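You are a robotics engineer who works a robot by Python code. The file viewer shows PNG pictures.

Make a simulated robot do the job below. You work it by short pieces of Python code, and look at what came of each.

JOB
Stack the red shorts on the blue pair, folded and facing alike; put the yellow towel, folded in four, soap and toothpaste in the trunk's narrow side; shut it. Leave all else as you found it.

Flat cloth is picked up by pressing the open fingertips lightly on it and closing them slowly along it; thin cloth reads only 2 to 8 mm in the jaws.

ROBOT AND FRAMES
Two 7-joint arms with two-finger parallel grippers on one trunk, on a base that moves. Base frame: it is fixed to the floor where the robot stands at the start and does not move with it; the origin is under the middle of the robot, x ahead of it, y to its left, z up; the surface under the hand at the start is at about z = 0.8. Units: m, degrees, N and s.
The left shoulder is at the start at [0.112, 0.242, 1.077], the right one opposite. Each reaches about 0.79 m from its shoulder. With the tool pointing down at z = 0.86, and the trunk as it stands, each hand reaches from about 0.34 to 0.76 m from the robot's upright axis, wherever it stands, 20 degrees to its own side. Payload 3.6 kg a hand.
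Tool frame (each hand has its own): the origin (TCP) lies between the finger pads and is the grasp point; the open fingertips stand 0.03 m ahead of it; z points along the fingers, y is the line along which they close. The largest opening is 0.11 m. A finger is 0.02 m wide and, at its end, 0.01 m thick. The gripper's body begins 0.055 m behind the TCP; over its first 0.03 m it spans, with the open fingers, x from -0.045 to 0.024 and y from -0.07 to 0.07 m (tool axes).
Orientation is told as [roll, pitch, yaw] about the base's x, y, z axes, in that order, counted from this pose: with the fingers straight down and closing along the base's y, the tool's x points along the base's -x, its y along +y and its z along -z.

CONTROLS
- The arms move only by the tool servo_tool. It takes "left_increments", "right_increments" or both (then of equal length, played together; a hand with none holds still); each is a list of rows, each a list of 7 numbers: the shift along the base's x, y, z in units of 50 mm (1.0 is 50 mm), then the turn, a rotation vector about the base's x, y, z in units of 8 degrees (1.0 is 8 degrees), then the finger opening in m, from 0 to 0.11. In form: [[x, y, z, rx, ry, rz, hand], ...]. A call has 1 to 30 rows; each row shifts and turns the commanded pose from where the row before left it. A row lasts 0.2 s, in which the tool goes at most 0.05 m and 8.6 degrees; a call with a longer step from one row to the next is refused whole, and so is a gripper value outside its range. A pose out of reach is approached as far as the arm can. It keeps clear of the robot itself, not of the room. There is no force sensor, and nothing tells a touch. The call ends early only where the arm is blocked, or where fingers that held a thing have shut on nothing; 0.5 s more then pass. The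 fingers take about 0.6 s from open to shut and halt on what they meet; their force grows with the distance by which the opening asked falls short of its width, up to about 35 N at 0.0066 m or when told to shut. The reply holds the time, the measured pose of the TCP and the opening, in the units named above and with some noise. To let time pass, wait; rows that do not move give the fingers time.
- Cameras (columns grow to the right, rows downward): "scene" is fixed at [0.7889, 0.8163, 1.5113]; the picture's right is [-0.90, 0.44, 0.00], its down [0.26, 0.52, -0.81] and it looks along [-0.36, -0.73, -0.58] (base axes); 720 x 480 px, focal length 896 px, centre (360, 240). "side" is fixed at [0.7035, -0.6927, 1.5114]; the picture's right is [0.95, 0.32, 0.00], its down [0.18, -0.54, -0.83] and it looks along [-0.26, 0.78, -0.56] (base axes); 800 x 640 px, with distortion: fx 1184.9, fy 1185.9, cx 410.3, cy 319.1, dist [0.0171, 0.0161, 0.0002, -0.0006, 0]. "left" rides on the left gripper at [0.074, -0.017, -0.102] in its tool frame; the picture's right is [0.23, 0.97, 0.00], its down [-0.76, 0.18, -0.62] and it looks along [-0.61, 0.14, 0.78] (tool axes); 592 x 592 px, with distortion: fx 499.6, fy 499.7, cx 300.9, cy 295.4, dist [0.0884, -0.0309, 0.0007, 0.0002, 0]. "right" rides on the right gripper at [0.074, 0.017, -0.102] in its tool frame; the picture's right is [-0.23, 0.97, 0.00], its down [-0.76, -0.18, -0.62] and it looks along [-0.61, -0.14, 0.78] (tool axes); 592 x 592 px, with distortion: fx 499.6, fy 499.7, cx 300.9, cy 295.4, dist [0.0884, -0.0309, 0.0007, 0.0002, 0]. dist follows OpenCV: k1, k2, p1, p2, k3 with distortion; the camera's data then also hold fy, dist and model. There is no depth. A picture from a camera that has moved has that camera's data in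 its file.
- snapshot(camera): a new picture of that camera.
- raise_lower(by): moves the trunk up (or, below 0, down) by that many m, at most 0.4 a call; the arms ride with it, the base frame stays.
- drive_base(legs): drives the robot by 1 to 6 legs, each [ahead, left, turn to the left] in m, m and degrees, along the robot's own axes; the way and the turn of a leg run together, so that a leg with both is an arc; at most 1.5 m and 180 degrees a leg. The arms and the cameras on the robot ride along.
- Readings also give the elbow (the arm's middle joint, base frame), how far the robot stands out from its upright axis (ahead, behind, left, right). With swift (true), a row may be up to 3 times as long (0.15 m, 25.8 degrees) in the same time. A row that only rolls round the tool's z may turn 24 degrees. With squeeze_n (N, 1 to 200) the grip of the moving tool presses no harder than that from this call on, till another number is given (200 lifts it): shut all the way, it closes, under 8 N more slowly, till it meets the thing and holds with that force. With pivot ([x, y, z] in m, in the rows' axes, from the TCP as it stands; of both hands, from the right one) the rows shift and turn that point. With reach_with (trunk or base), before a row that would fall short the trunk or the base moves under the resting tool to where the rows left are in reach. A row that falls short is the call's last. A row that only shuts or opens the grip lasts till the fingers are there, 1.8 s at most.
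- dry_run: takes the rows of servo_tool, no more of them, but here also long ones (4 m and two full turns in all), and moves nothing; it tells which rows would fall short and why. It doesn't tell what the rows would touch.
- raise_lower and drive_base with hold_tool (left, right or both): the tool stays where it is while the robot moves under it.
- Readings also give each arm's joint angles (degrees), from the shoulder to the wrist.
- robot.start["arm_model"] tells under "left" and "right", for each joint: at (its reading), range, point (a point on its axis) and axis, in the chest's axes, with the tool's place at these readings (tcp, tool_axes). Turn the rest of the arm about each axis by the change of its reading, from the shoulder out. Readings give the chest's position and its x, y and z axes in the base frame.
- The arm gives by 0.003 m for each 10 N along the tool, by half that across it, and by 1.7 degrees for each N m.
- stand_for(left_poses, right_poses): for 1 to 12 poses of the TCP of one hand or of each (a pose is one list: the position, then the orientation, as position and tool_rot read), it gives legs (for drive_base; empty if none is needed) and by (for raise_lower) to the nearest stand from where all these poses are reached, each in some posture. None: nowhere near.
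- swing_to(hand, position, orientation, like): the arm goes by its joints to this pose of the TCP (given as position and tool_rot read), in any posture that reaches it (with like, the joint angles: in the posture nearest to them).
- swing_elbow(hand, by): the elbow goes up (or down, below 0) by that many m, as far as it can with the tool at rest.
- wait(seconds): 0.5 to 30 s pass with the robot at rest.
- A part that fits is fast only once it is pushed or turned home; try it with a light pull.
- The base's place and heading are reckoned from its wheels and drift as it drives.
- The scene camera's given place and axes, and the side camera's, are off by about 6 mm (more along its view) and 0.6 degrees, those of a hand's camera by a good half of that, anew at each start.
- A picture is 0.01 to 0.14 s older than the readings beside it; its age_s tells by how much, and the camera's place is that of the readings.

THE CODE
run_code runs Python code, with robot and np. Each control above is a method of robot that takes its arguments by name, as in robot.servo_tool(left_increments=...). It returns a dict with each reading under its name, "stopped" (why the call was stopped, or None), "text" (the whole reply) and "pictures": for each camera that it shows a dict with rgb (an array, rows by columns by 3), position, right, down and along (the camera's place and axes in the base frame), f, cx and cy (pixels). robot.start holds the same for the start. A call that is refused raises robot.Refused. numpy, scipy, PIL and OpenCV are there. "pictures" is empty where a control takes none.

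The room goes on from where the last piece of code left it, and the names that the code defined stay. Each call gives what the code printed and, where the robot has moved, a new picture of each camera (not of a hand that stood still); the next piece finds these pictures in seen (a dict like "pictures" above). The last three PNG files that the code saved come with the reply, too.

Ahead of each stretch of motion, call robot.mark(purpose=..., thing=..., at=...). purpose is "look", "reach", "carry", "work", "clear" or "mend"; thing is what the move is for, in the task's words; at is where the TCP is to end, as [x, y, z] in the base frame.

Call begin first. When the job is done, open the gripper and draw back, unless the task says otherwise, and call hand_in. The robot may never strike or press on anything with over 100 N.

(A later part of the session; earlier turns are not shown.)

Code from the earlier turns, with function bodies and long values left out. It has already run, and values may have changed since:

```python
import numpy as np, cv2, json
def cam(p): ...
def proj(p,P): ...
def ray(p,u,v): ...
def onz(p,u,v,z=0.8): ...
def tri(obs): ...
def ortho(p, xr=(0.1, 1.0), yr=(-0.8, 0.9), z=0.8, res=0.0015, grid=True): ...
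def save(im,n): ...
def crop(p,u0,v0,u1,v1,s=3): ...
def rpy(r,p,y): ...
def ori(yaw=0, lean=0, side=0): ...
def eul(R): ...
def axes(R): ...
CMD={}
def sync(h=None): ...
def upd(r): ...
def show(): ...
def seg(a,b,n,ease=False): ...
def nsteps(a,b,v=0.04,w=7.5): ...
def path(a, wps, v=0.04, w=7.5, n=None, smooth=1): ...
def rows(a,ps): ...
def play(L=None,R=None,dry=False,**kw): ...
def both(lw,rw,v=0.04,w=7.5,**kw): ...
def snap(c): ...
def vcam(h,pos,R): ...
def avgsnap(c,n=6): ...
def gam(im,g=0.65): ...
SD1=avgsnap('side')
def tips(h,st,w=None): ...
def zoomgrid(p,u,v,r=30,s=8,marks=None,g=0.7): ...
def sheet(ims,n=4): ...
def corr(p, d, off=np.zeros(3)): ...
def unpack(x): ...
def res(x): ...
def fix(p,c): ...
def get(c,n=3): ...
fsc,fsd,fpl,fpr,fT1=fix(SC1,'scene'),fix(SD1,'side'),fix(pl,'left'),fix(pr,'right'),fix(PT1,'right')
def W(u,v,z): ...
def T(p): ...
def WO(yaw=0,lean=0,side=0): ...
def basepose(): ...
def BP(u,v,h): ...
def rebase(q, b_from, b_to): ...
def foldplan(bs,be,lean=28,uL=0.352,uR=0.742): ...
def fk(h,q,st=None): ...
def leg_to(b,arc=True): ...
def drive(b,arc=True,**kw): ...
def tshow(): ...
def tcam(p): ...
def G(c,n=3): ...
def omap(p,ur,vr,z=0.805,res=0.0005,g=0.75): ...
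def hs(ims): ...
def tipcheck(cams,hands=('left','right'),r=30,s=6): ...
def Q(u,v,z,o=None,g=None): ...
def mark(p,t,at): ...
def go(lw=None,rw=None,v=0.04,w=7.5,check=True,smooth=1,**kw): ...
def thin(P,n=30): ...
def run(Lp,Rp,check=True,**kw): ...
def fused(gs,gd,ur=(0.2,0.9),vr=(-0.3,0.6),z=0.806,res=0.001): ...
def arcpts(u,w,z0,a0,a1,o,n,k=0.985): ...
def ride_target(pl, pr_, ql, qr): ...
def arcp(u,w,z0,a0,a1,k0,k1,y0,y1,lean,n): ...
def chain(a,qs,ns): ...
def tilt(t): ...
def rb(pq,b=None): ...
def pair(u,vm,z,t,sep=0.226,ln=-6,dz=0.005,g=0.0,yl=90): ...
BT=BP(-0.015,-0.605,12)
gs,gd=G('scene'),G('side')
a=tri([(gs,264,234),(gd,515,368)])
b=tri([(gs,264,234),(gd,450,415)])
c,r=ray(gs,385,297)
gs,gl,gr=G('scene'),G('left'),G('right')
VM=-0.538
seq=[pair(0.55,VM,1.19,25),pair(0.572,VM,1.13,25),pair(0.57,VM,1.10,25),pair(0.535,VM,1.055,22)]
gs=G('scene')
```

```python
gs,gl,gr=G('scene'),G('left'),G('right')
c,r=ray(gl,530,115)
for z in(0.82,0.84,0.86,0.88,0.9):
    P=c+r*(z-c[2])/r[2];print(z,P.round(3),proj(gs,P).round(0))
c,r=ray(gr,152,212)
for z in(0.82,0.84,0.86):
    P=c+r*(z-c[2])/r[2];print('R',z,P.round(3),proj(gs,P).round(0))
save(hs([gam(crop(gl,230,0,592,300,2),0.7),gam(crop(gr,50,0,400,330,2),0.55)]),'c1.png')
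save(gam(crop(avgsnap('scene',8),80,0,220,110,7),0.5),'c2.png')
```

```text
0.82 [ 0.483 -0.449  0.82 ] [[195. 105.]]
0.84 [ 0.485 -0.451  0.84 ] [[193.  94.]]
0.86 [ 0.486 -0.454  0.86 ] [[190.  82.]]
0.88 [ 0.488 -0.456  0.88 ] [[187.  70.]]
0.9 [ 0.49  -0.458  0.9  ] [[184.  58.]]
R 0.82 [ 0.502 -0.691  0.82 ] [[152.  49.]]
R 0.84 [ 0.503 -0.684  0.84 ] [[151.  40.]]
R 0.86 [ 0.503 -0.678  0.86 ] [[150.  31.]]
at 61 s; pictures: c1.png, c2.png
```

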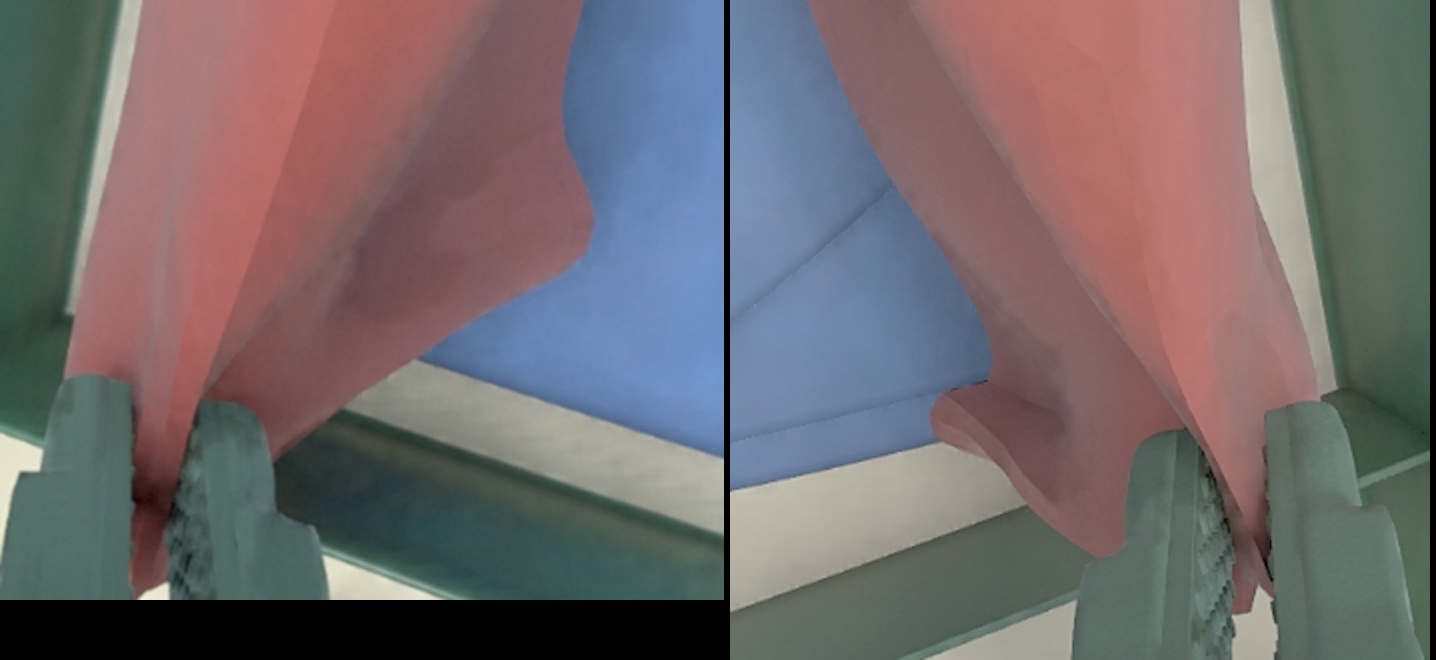

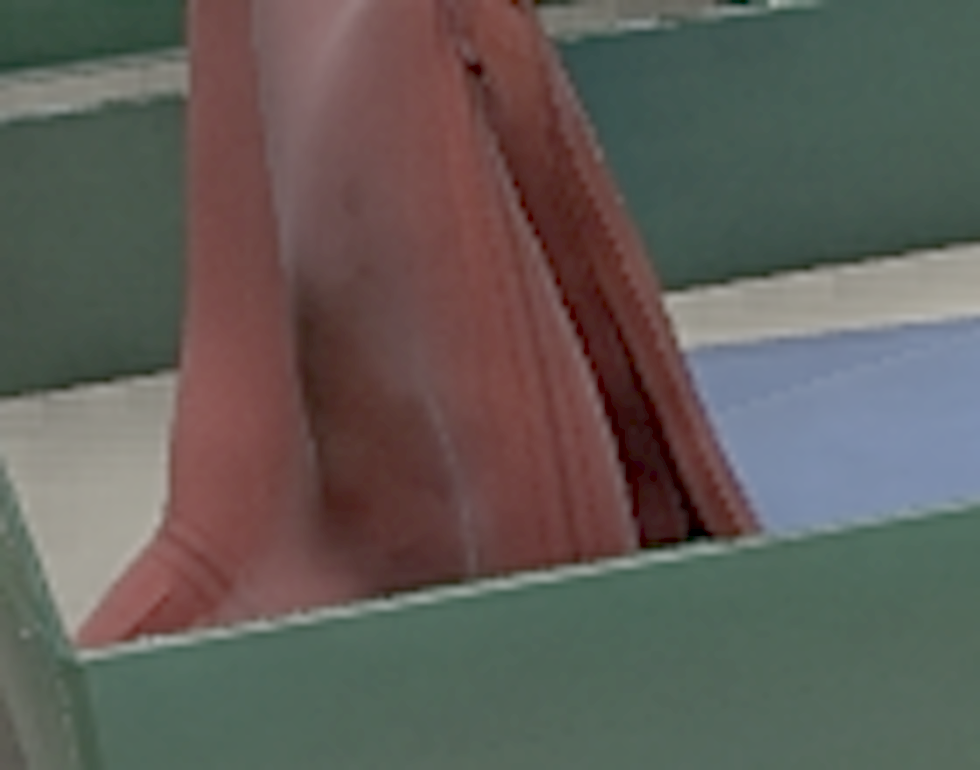

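```python
seq=[pair(0.585,VM,1.055,22),pair(0.585,VM,1.035,22),pair(0.52,VM,1.025,18),pair(0.465,VM,0.98,13)]
Lp=chain(CMD['left'],[s[0] for s in seq],(3,1,2,3));Rp=chain(CMD['right'],[s[1] for s in seq],(3,1,2,3))
run(Lp,Rp);tshow()
gs,gl,gr=G('scene'),G('left'),G('right');save(gam(crop(gs,30,0,330,170,4)),'c1.png')
```

```text
left T [ 0.4638 -0.4247  0.9792] [-13.2   5.6  88.9] grip 0.0081 err [-1.2  0.3 -0.8] q [139.9, 25.9, -116.2, 109.0, 128.3, -72.3, 173.2] elbow [ 0.26 -0.18  1.24]
right T [ 0.4646 -0.6508  0.9846] [ 13.2   5.7 -88.7] grip 0.0077 err [-0.4  0.2 -0.4] q [114.5, 44.3, -82.4, 124.9, -126.5, 113.0, -35.3] elbow [ 0.41 -0.96  1.12]
base [-0.023 -0.595  0.   ] 11.8 chest [ 0.07  -0.578  1.084] travel [-0.197, 0.566] t 62.8 stopped None
at 63 s; pictures: scene, right, left, side, c1.png
```

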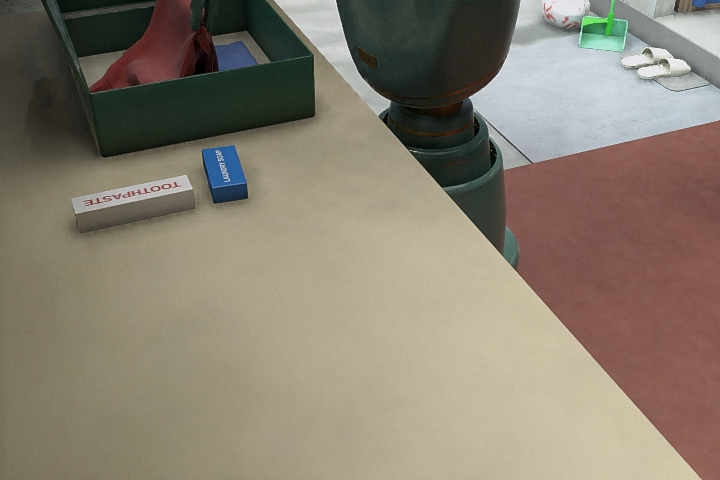

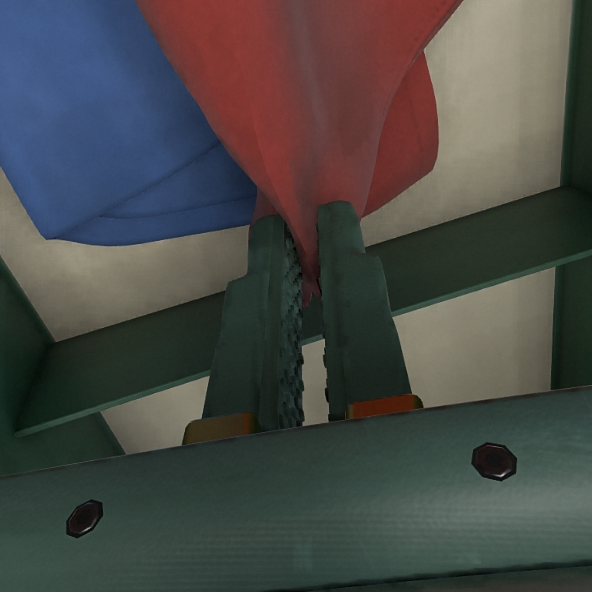

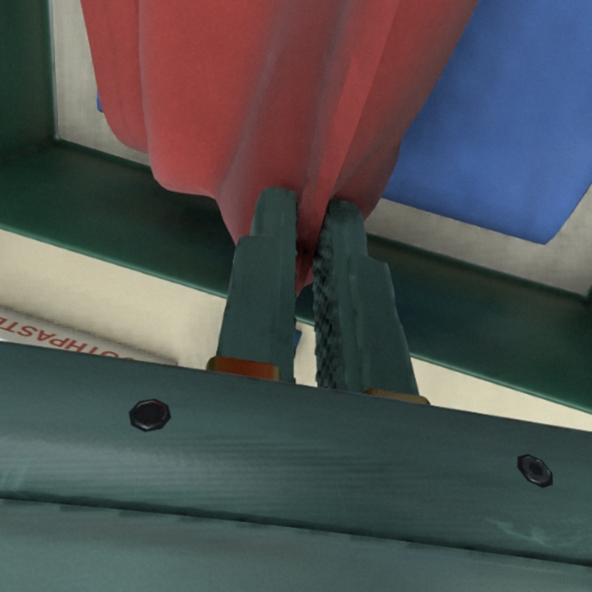

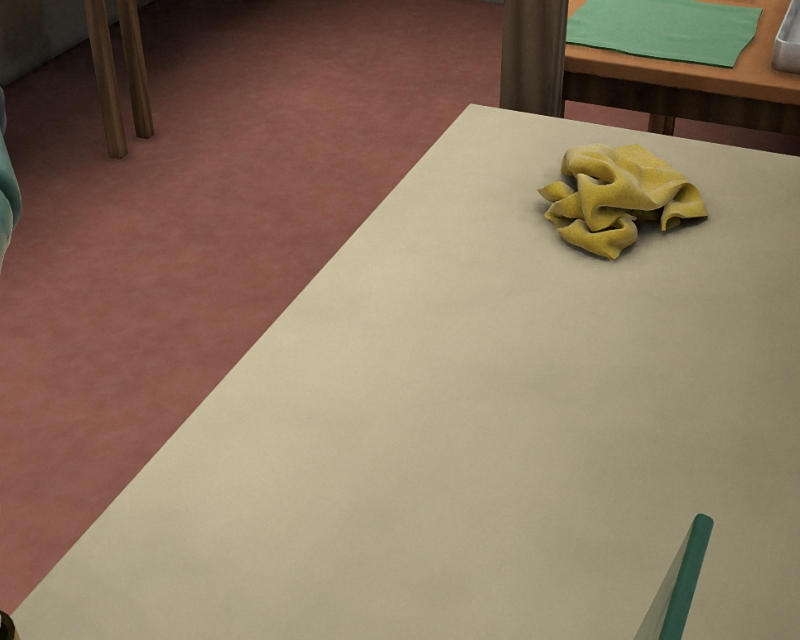

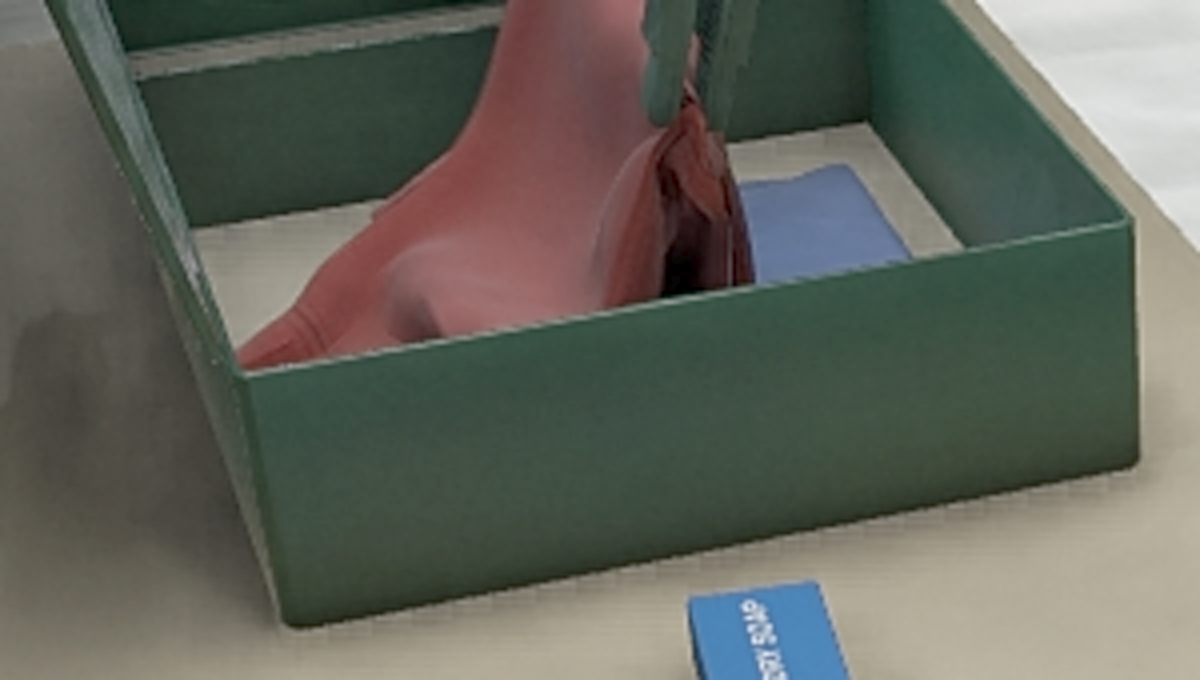

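```python
save(hs([omap(gl,(0.25,0.7),(-0.6,-0.3),0.825,0.0007),omap(gr,(0.25,0.7),(-0.85,-0.5),0.825,0.0007)]),'o2.png')
seq=[pair(0.405,VM,0.94,8,yl=84),pair(0.362,VM,0.905,2,yl=82),pair(0.355,VM,0.885,0,yl=82)]
Lp=chain(CMD['left'],[s[0] for s in seq],(3,3,2));Rp=chain(CMD['right'],[s[1] for s in seq],(3,3,2))
run(Lp,Rp);tshow()
gs,gl,gr=G('scene'),G('left'),G('right');save(gam(crop(gs,30,0,330,170,4)),'c1.png')
save(hs([omap(gl,(0.25,0.7),(-0.6,-0.3),0.825,0.0007),omap(gr,(0.25,0.7),(-0.85,-0.5),0.825,0.0007)]),'o1.png')
```

```text
left T [ 0.3537 -0.4246  0.8851] [ 0.1  6.1 82. ] grip 0.008 err [-1.3  0.4  0.1] q [136.4, 26.7, -124.9, 126.2, 123.7, -62.6, 172.5] elbow [ 0.27 -0.17  1.22]
right T [ 0.3545 -0.6507  0.8901] [  0.1   5.8 -90. ] grip 0.0075 err [-0.5  0.3  0.1] q [98.8, 43.6, -83.7, 140.5, -127.8, 108.4, -16.6] elbow [ 0.42 -0.95  1.06]
base [-0.023 -0.595  0.   ] 11.8 chest [ 0.07  -0.578  1.084] travel [-0.197, 0.566] t 65.3 stopped None
at 65 s; pictures: scene, right, left, side, o2.png, c1.png, o1.png
```

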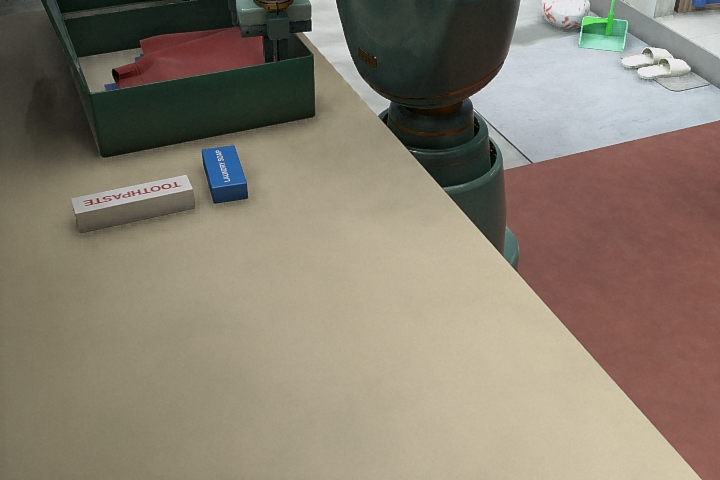

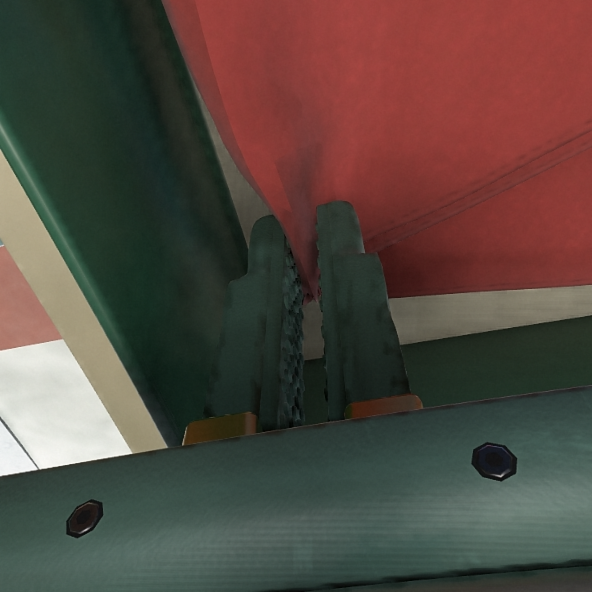

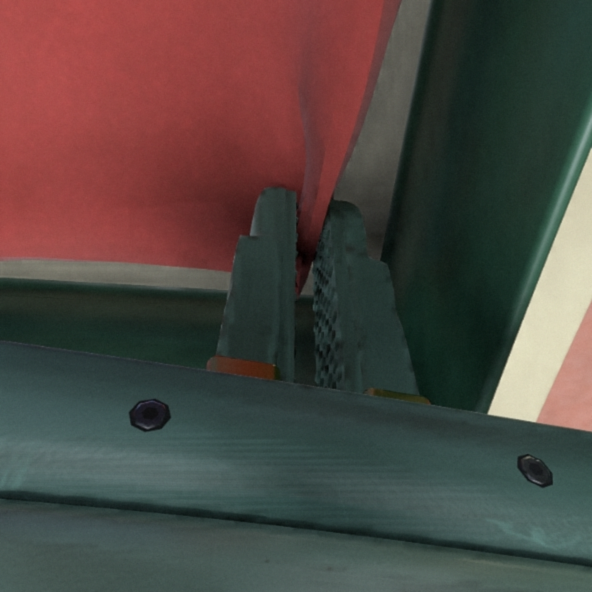

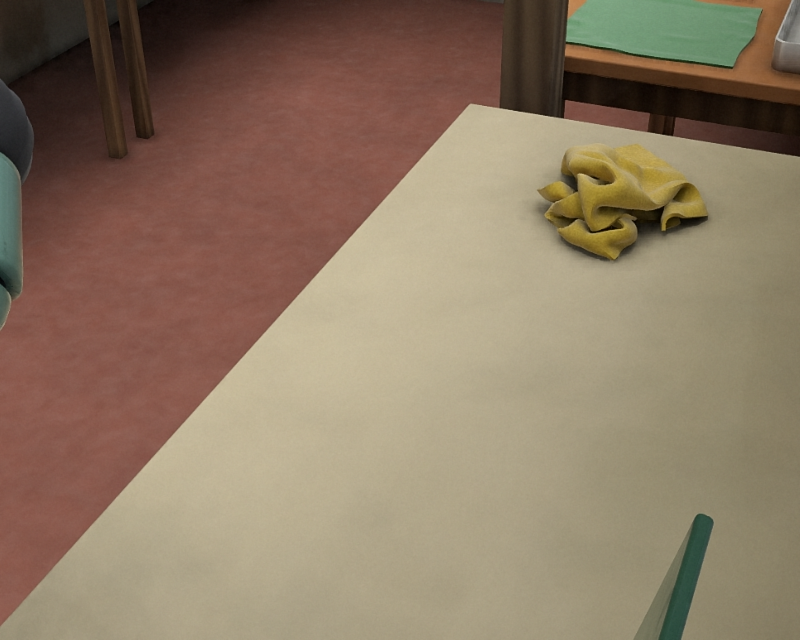

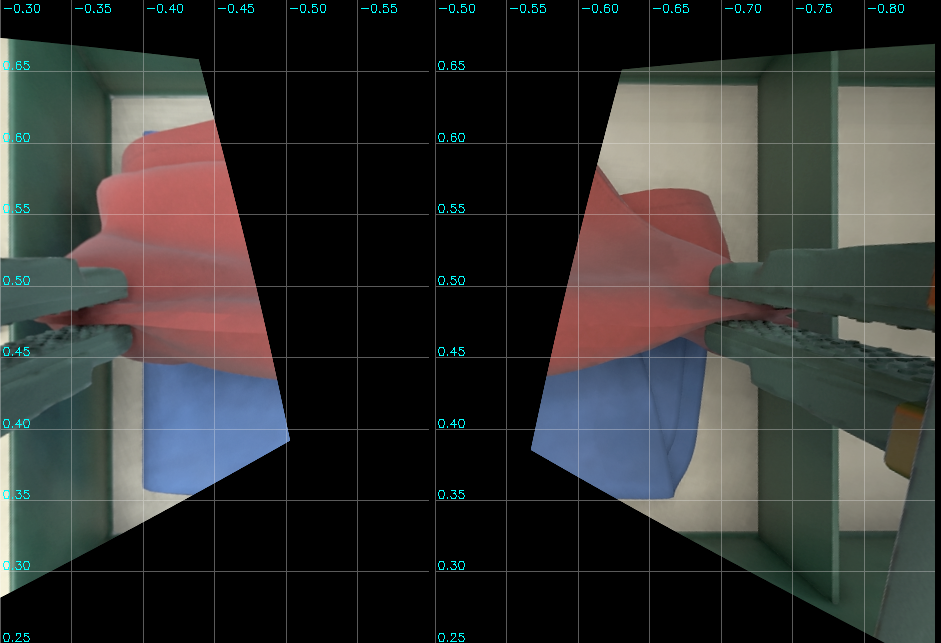

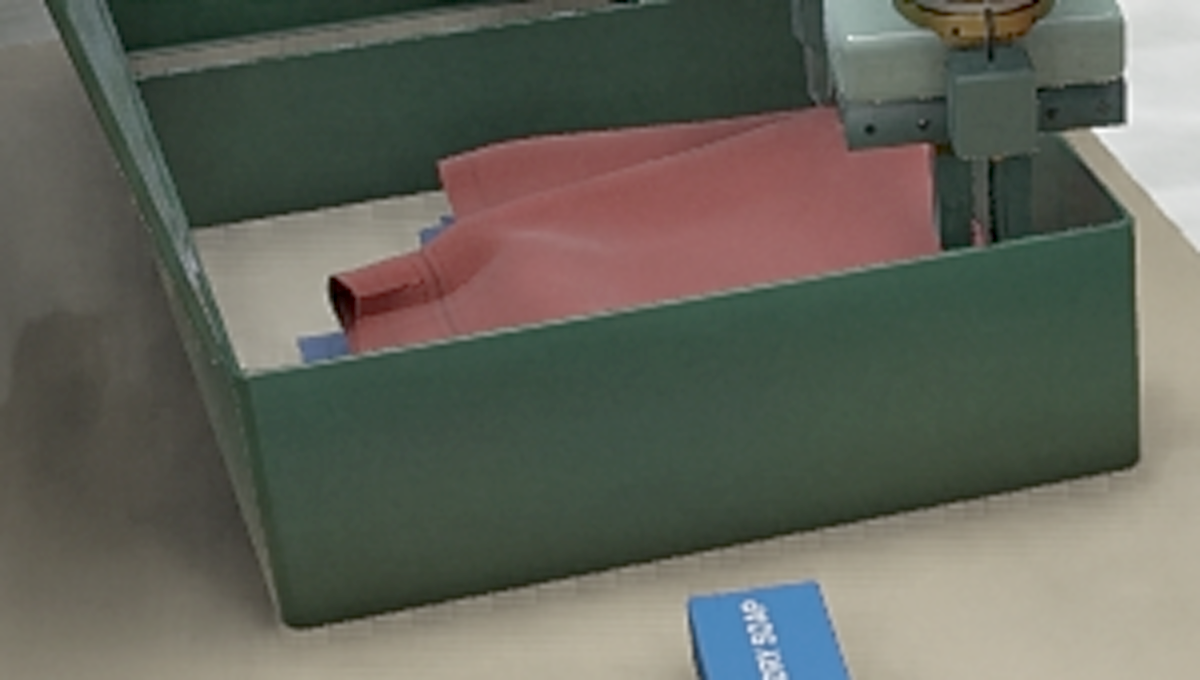

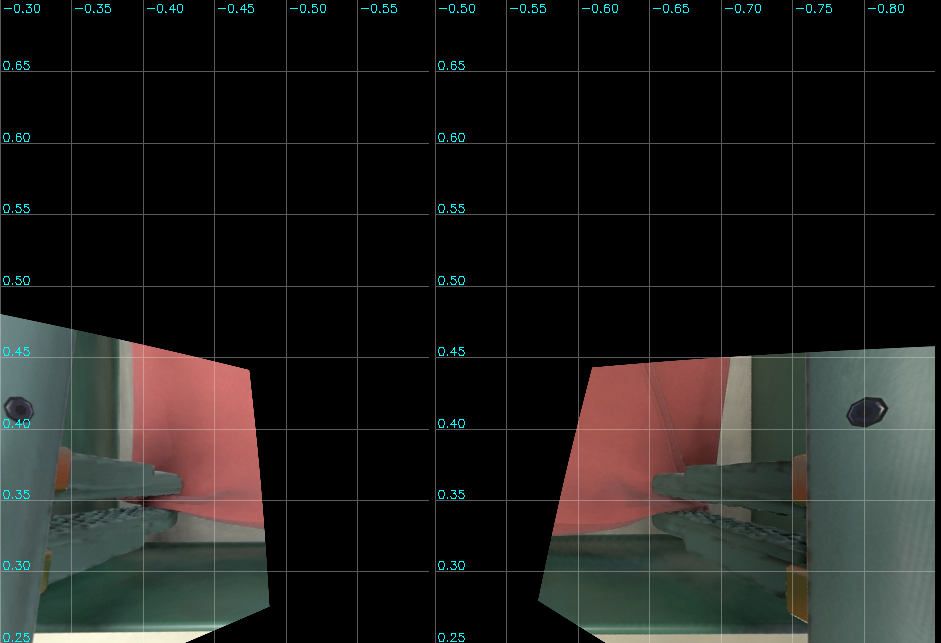

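```python
seq=[pair(0.366,VM,0.872,0,yl=82),pair(0.368,VM,0.872,0,yl=82,g=0.036)]
Lp=chain(CMD['left'],[s[0] for s in seq],(2,2));Rp=chain(CMD['right'],[s[1] for s in seq],(2,2))
run(Lp,Rp)
mark('clear','red shorts',W(0.40,VM-0.113,1.0))
seq=[pair(0.37,VM,0.93,0,yl=78,g=0.036)]
go([seq[0][0],Q(0.39,-0.42,1.03,WO(35,0),0.06)],[seq[0][1],Q(0.39,-0.62,1.04,WO(-45,0),0.06)],v=0.04,w=8);tshow()
gs,gl,gr=G('scene'),G('left'),G('right');save(gam(crop(gs,30,0,330,170,4)),'c1.png')
save(hs([omap(gl,(0.25,0.7),(-0.8,-0.3),0.83,0.0007),omap(gr,(0.25,0.7),(-0.85,-0.35),0.83,0.0007)]),'o1.png')
```

```text
left T [ 0.3896 -0.419   1.0297] [-0.   0.3 34.8] grip 0.0601 err [-0.4  1.  -0.3] q [143.9, 27.7, -108.3, 111.6, 152.0, -95.9, 127.4] elbow [ 0.24 -0.17  1.25]
right T [ 0.3895 -0.6191  1.0409] [  0.1  -0.1 -44.9] grip 0.0604 err [-0.5  0.9  0.9] q [125.3, 33.2, -81.6, 120.1, -106.7, 120.9, -75.1] elbow [ 0.42 -0.9   1.18]
base [-0.023 -0.595  0.   ] 11.8 chest [ 0.07  -0.578  1.084] travel [-0.197, 0.566] t 68.4 stopped None
at 68 s; pictures: scene, right, left, side, c1.png, o1.png
```

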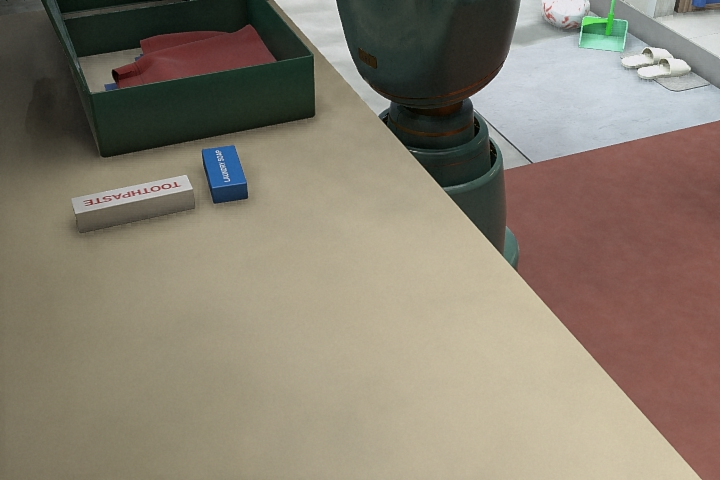

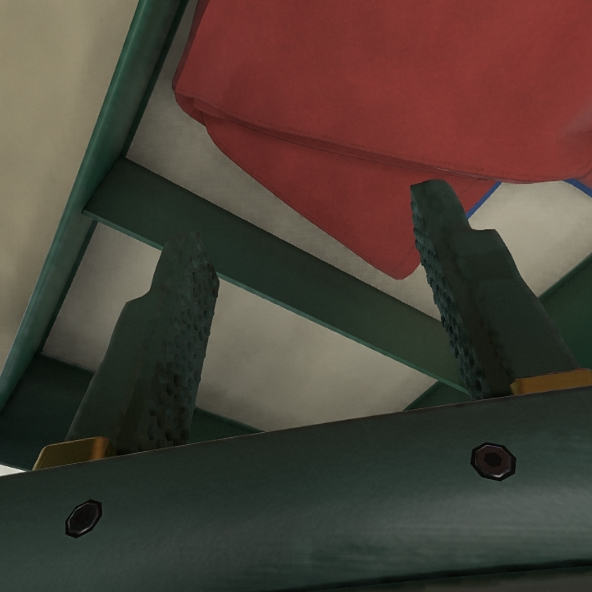

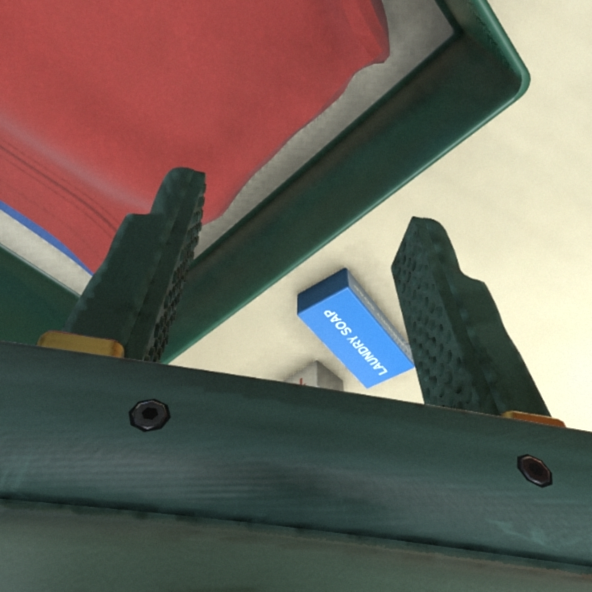

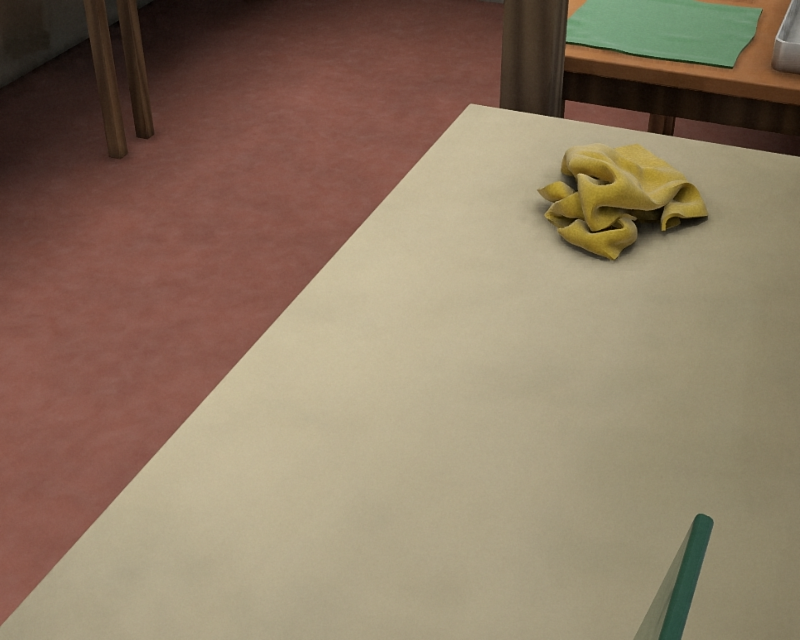

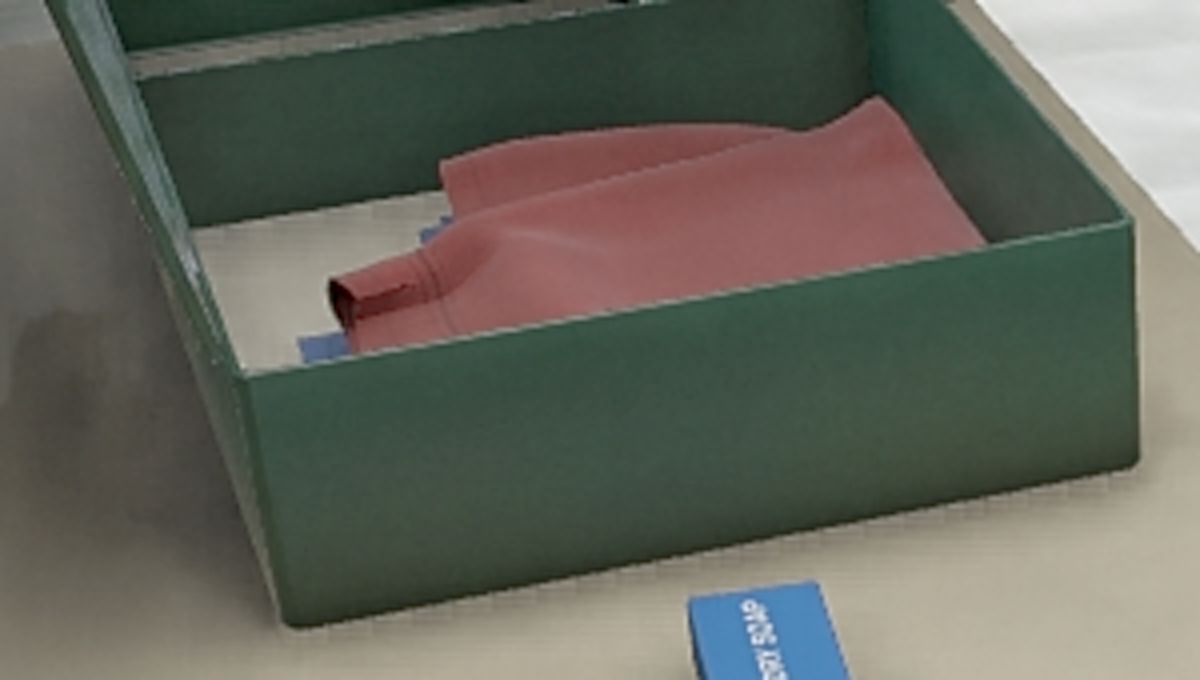

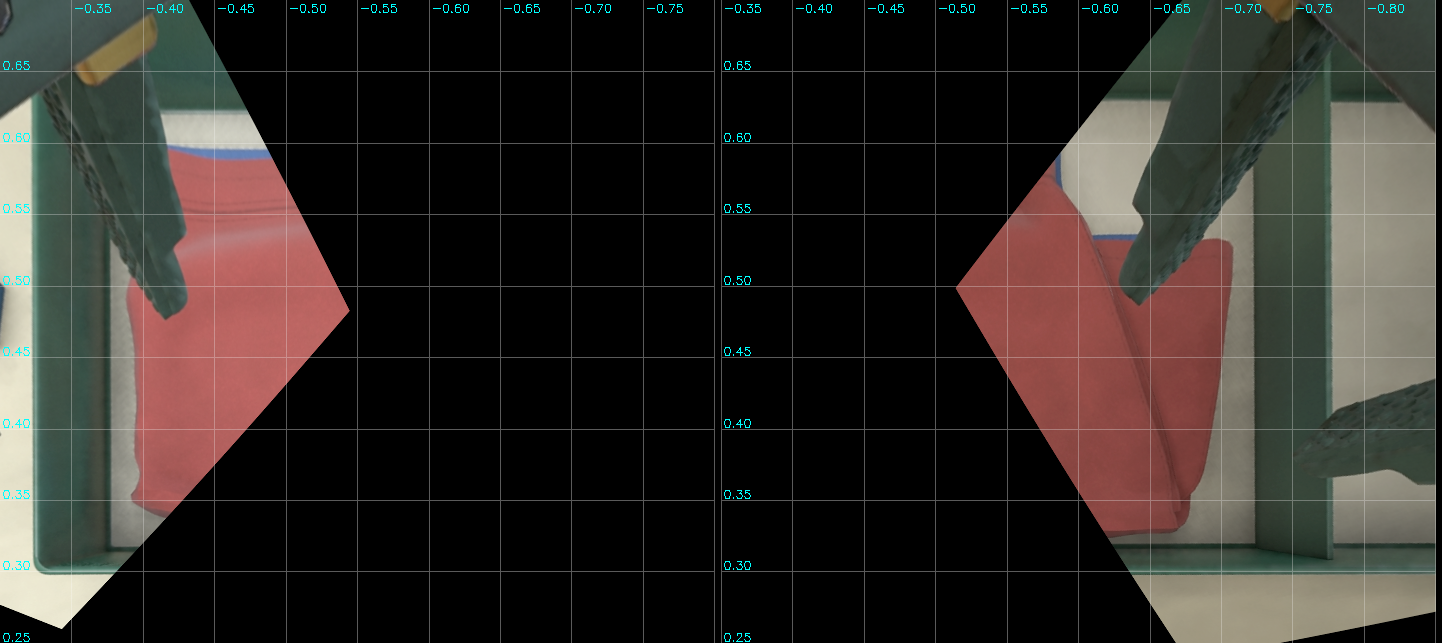

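```python
B2=BP(-0.015,0.22,12)
hl=[W(0.45,0.53,1.06),WO(60,4),0.06];hr=[W(0.47,0.2,1.06),WO(35,12),0.06]
l_,r_=rb([hl,hr],B2)
print(T(l_[0]),T(r_[0]))
mark('reach','yellow towel',hl[0])
go([l_],[r_],v=0.045,w=8.2);tshow()
drive(B2);tshow()
gs,gd,gl,gr=G('scene'),G('side',6),G('left',6),G('right')
save(gam(cv2.resize(gl['rgb'],None,fx=2,fy=2,interpolation=cv2.INTER_CUBIC),0.9),'c1.png')
```

```text
[ 0.44267409 -0.28686413  1.06      ] [ 0.46152205 -0.61693194  1.06      ]
left T [ 0.4423 -0.2851  1.06  ] [ 0.1 -3.9 59.7] grip 0.0601 err [-0.3  1.7  0. ] q [149.5, 37.6, -119.5, 99.4, 153.0, -105.1, 132.9] elbow [ 0.2  -0.13  1.25]
right T [ 0.462  -0.6157  1.0604] [  0.1 -12.   35. ] grip 0.0604 err [0.4 1.2 0.4] q [132.6, 36.9, -90.2, 113.5, -107.2, 108.0, -160.3] elbow [ 0.4  -0.92  1.2 ]
base [-0.023 -0.595  0.   ] 11.8 chest [ 0.07  -0.578  1.084] travel [-0.197, 0.566] t 70.8 stopped None
leg [0.176 0.796 0.2  ] now [-0.0099  0.2254  0.    ] 11.5 wanted [-0.015  0.22   0.   ] 12.0 None
left T [0.4545 0.5373 1.0595] [ 0.1 -4.  59.8] grip 0.0601 err [0. 0. 0.] q [149.4, 37.5, -119.5, 99.4, 152.9, -105.1, 132.9] elbow [0.21 0.69 1.25]
right T [0.4745 0.2074 1.0607] [  0.1 -12.1  34.9] grip 0.0604 err [0. 0. 0.] q [132.6, 36.9, -90.2, 113.6, -107.3, 108.0, -160.0] elbow [ 0.41 -0.1   1.2 ]
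base [-0.01   0.225  0.   ] 11.5 chest [0.083 0.245 1.084] travel [-0.197, 0.566] t 75.4 stopped None
at 75 s; pictures: scene, right, left, side, c1.png
```

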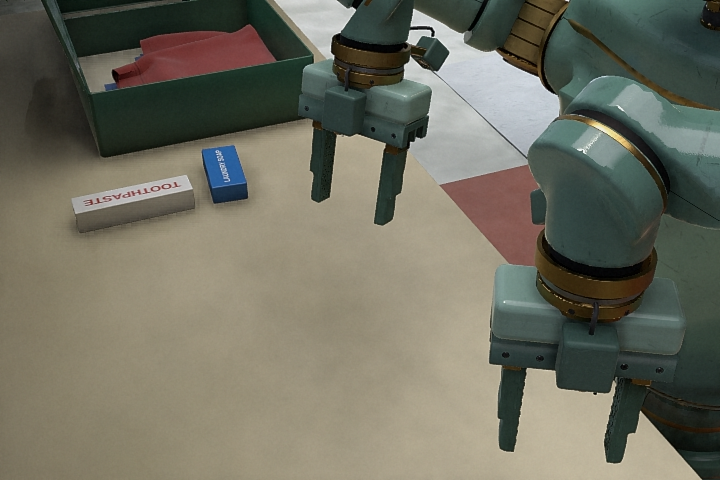

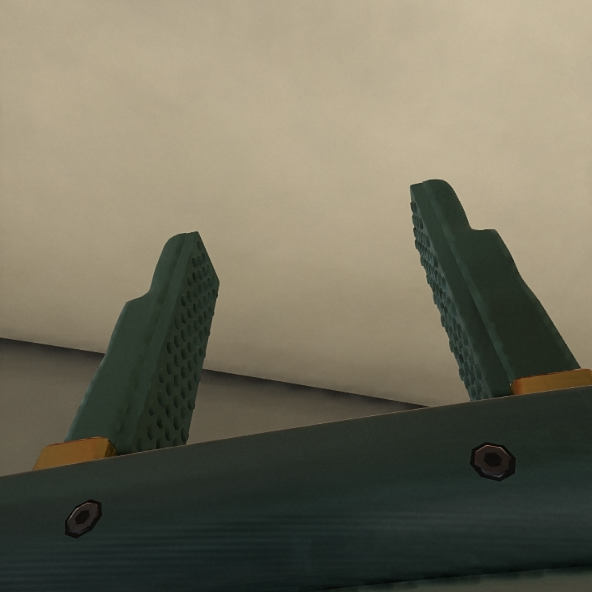

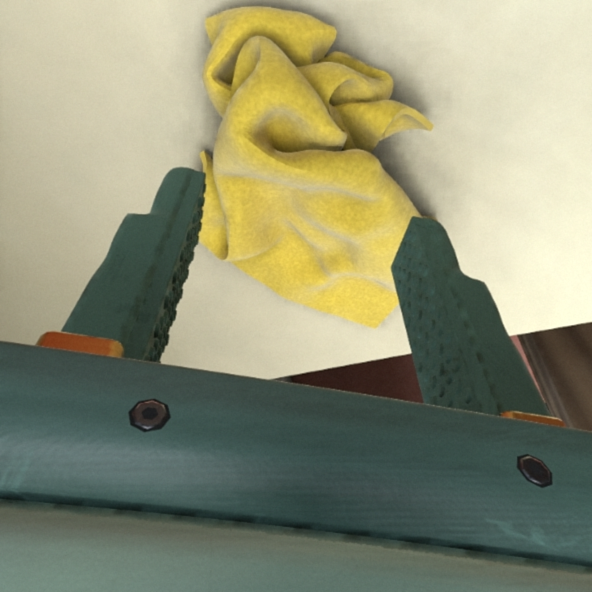

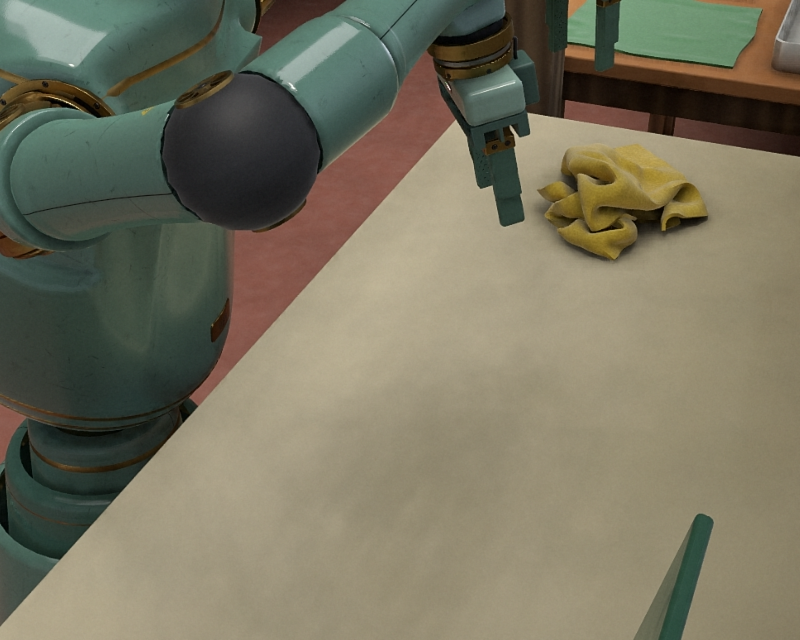

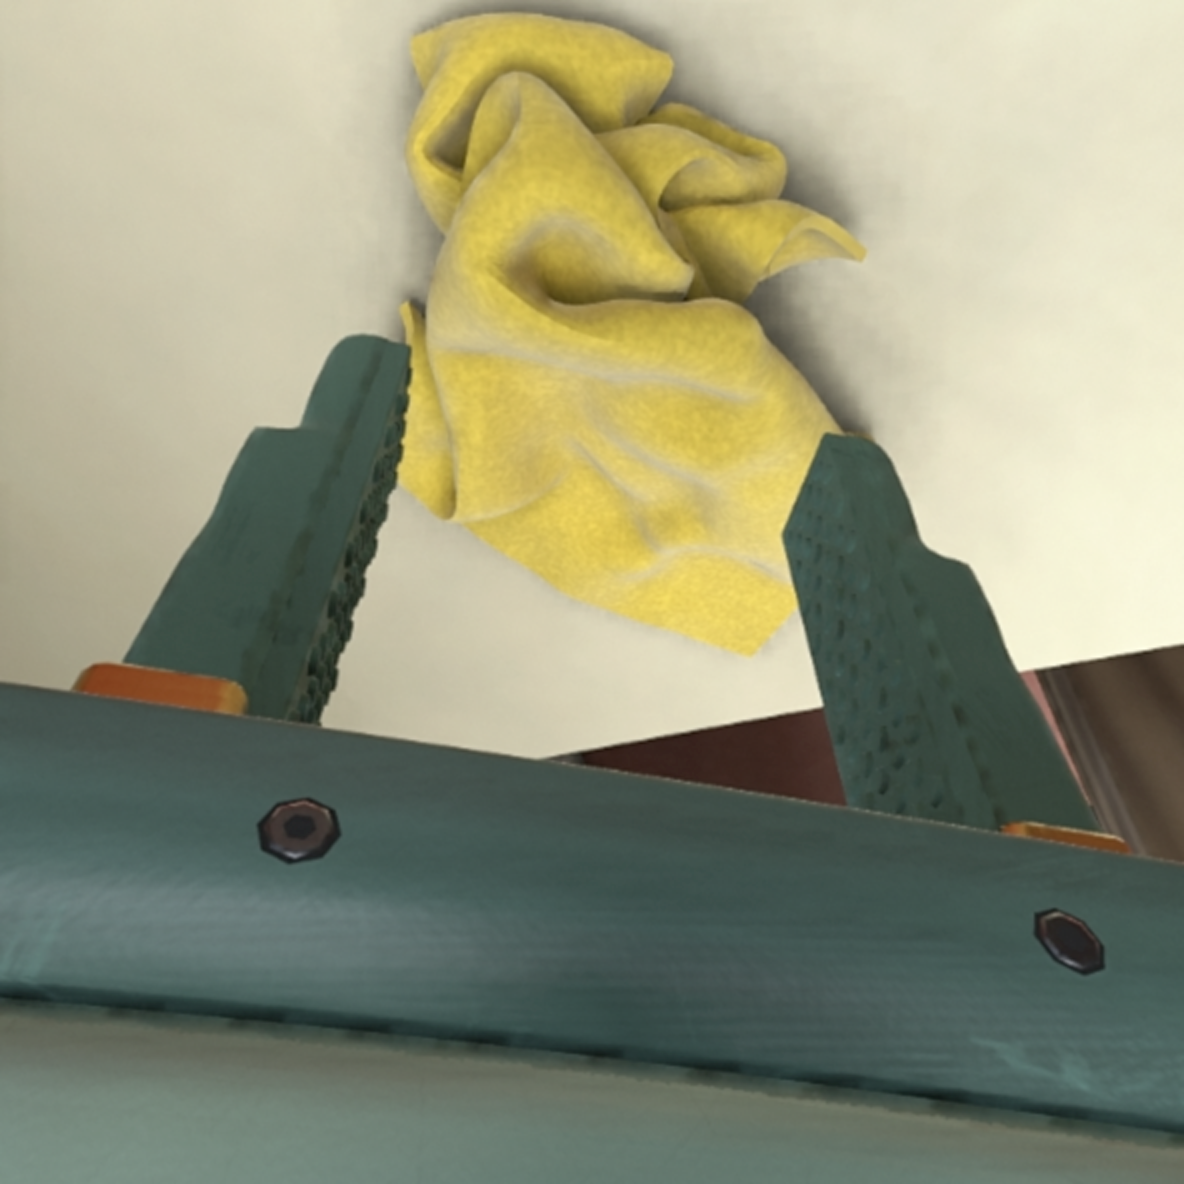

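```python
save(tipcheck([gs,gd],r=70,s=4),'c1.png')
SDt=tcam(fsd)
for n,(a,b) in dict(A=((537.5,190),(432,129)),D=((637,144),(376,327)),B=((663.7,231),(203,151)),E=((614,260),(206,19)),F=((558,229.5),(335,30)),K=((579,174),(346,140))).items():
    print(n,[np.round(x,4) for x in tri([(SDt,*a),(gl,*b)])])
c,r=ray(gl,540,360);c2,r2=ray(SDt,563,60)
n2=np.cross(r2,[0,0,1]);t=((c2-c)@n2)/(r@n2);print('post',c+r*t)
save(hs([gam(crop(gl,180,0,460,200,4),1.3)]),'c2.png')
save(gam(crop(SD1,520,125,725,275,6),0.8),'c3.png')
```

```text
A [array([0.3921, 0.6293, 0.8154]), array([0.0001, 0.0001])]
D [array([0.4714, 0.8299, 0.8017]), array([0.0019, 0.0019])]
B [array([0.5571, 0.6027, 0.8048]), array([0.0013, 0.0013])]
E [array([0.5177, 0.524 , 0.8005]), array([0., 0.])]
F [array([0.4416, 0.5508, 0.8107]), array([0.0004, 0.0004])]
K [array([0.4493, 0.5971, 0.8635]), array([0.0016, 0.0016])]
post [-0.01490516  2.27923723 -0.22266016]
at 75 s; pictures: c2.png, c3.png
```

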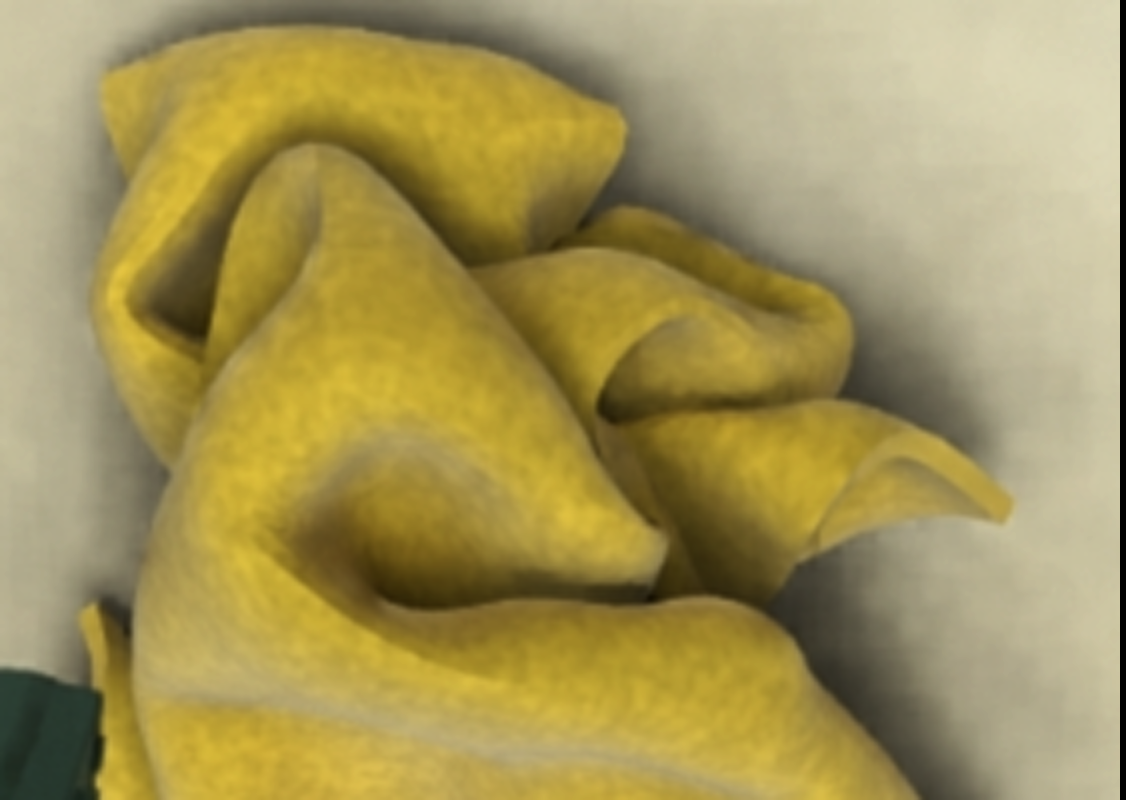

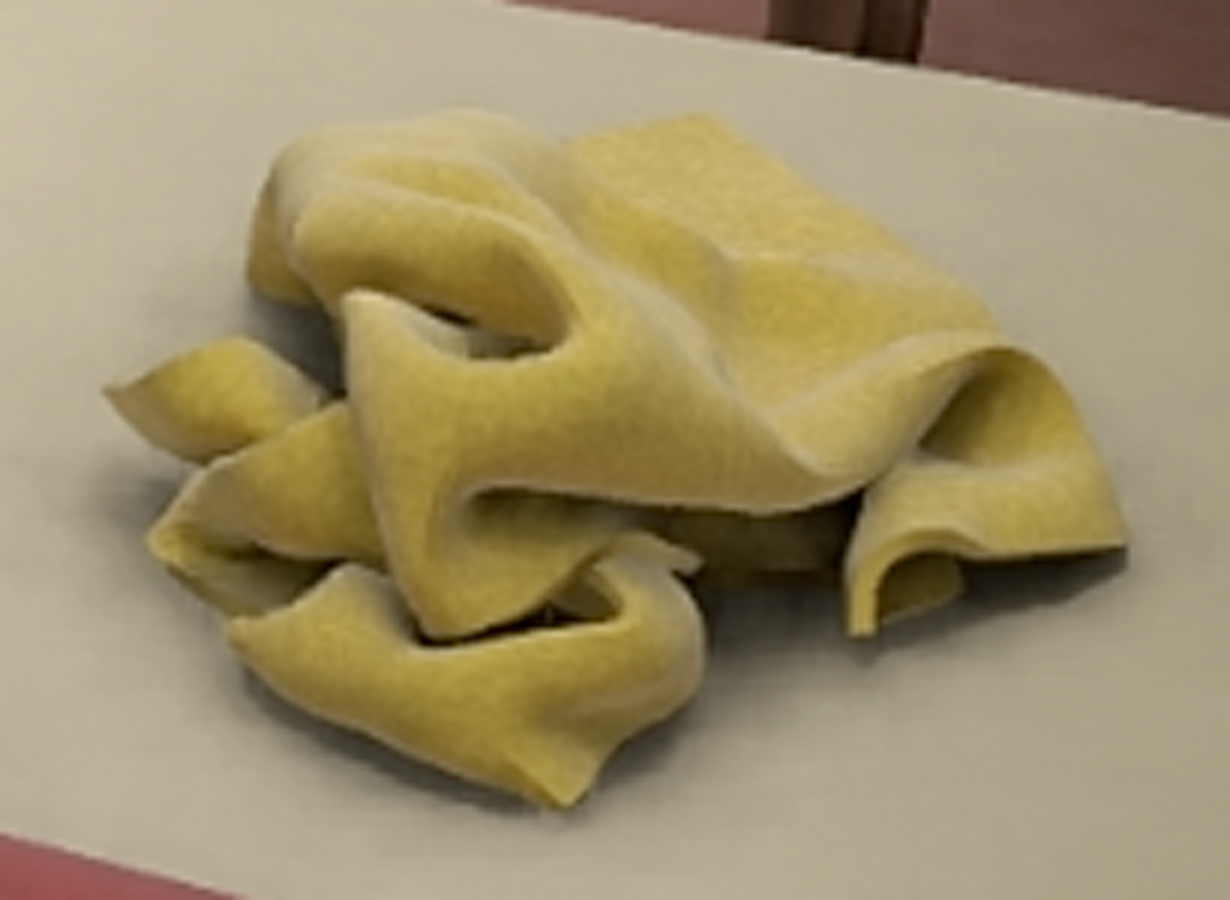

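```python
save(hs([omap(gl,(0.35,0.62),(0.5,0.86),0.82,0.0004,1.2)]),'o1.png')
save(tipcheck([gs,gd],r=70,s=3),'c1.png')
for n,(a,b) in dict(archtop=((560,181.7),(404,106)),G=((545,215.5),(391,76))).items():
    print(n,[np.round(x,4) for x in tri([(SDt,*a),(gl,*b)])])
```

```text
archtop [array([0.4191, 0.596 , 0.8482]), array([0.0094, 0.0094])]
G [array([0.4134, 0.5908, 0.8033]), array([0.001, 0.001])]
at 75 s; pictures: o1.png, c1.png
```

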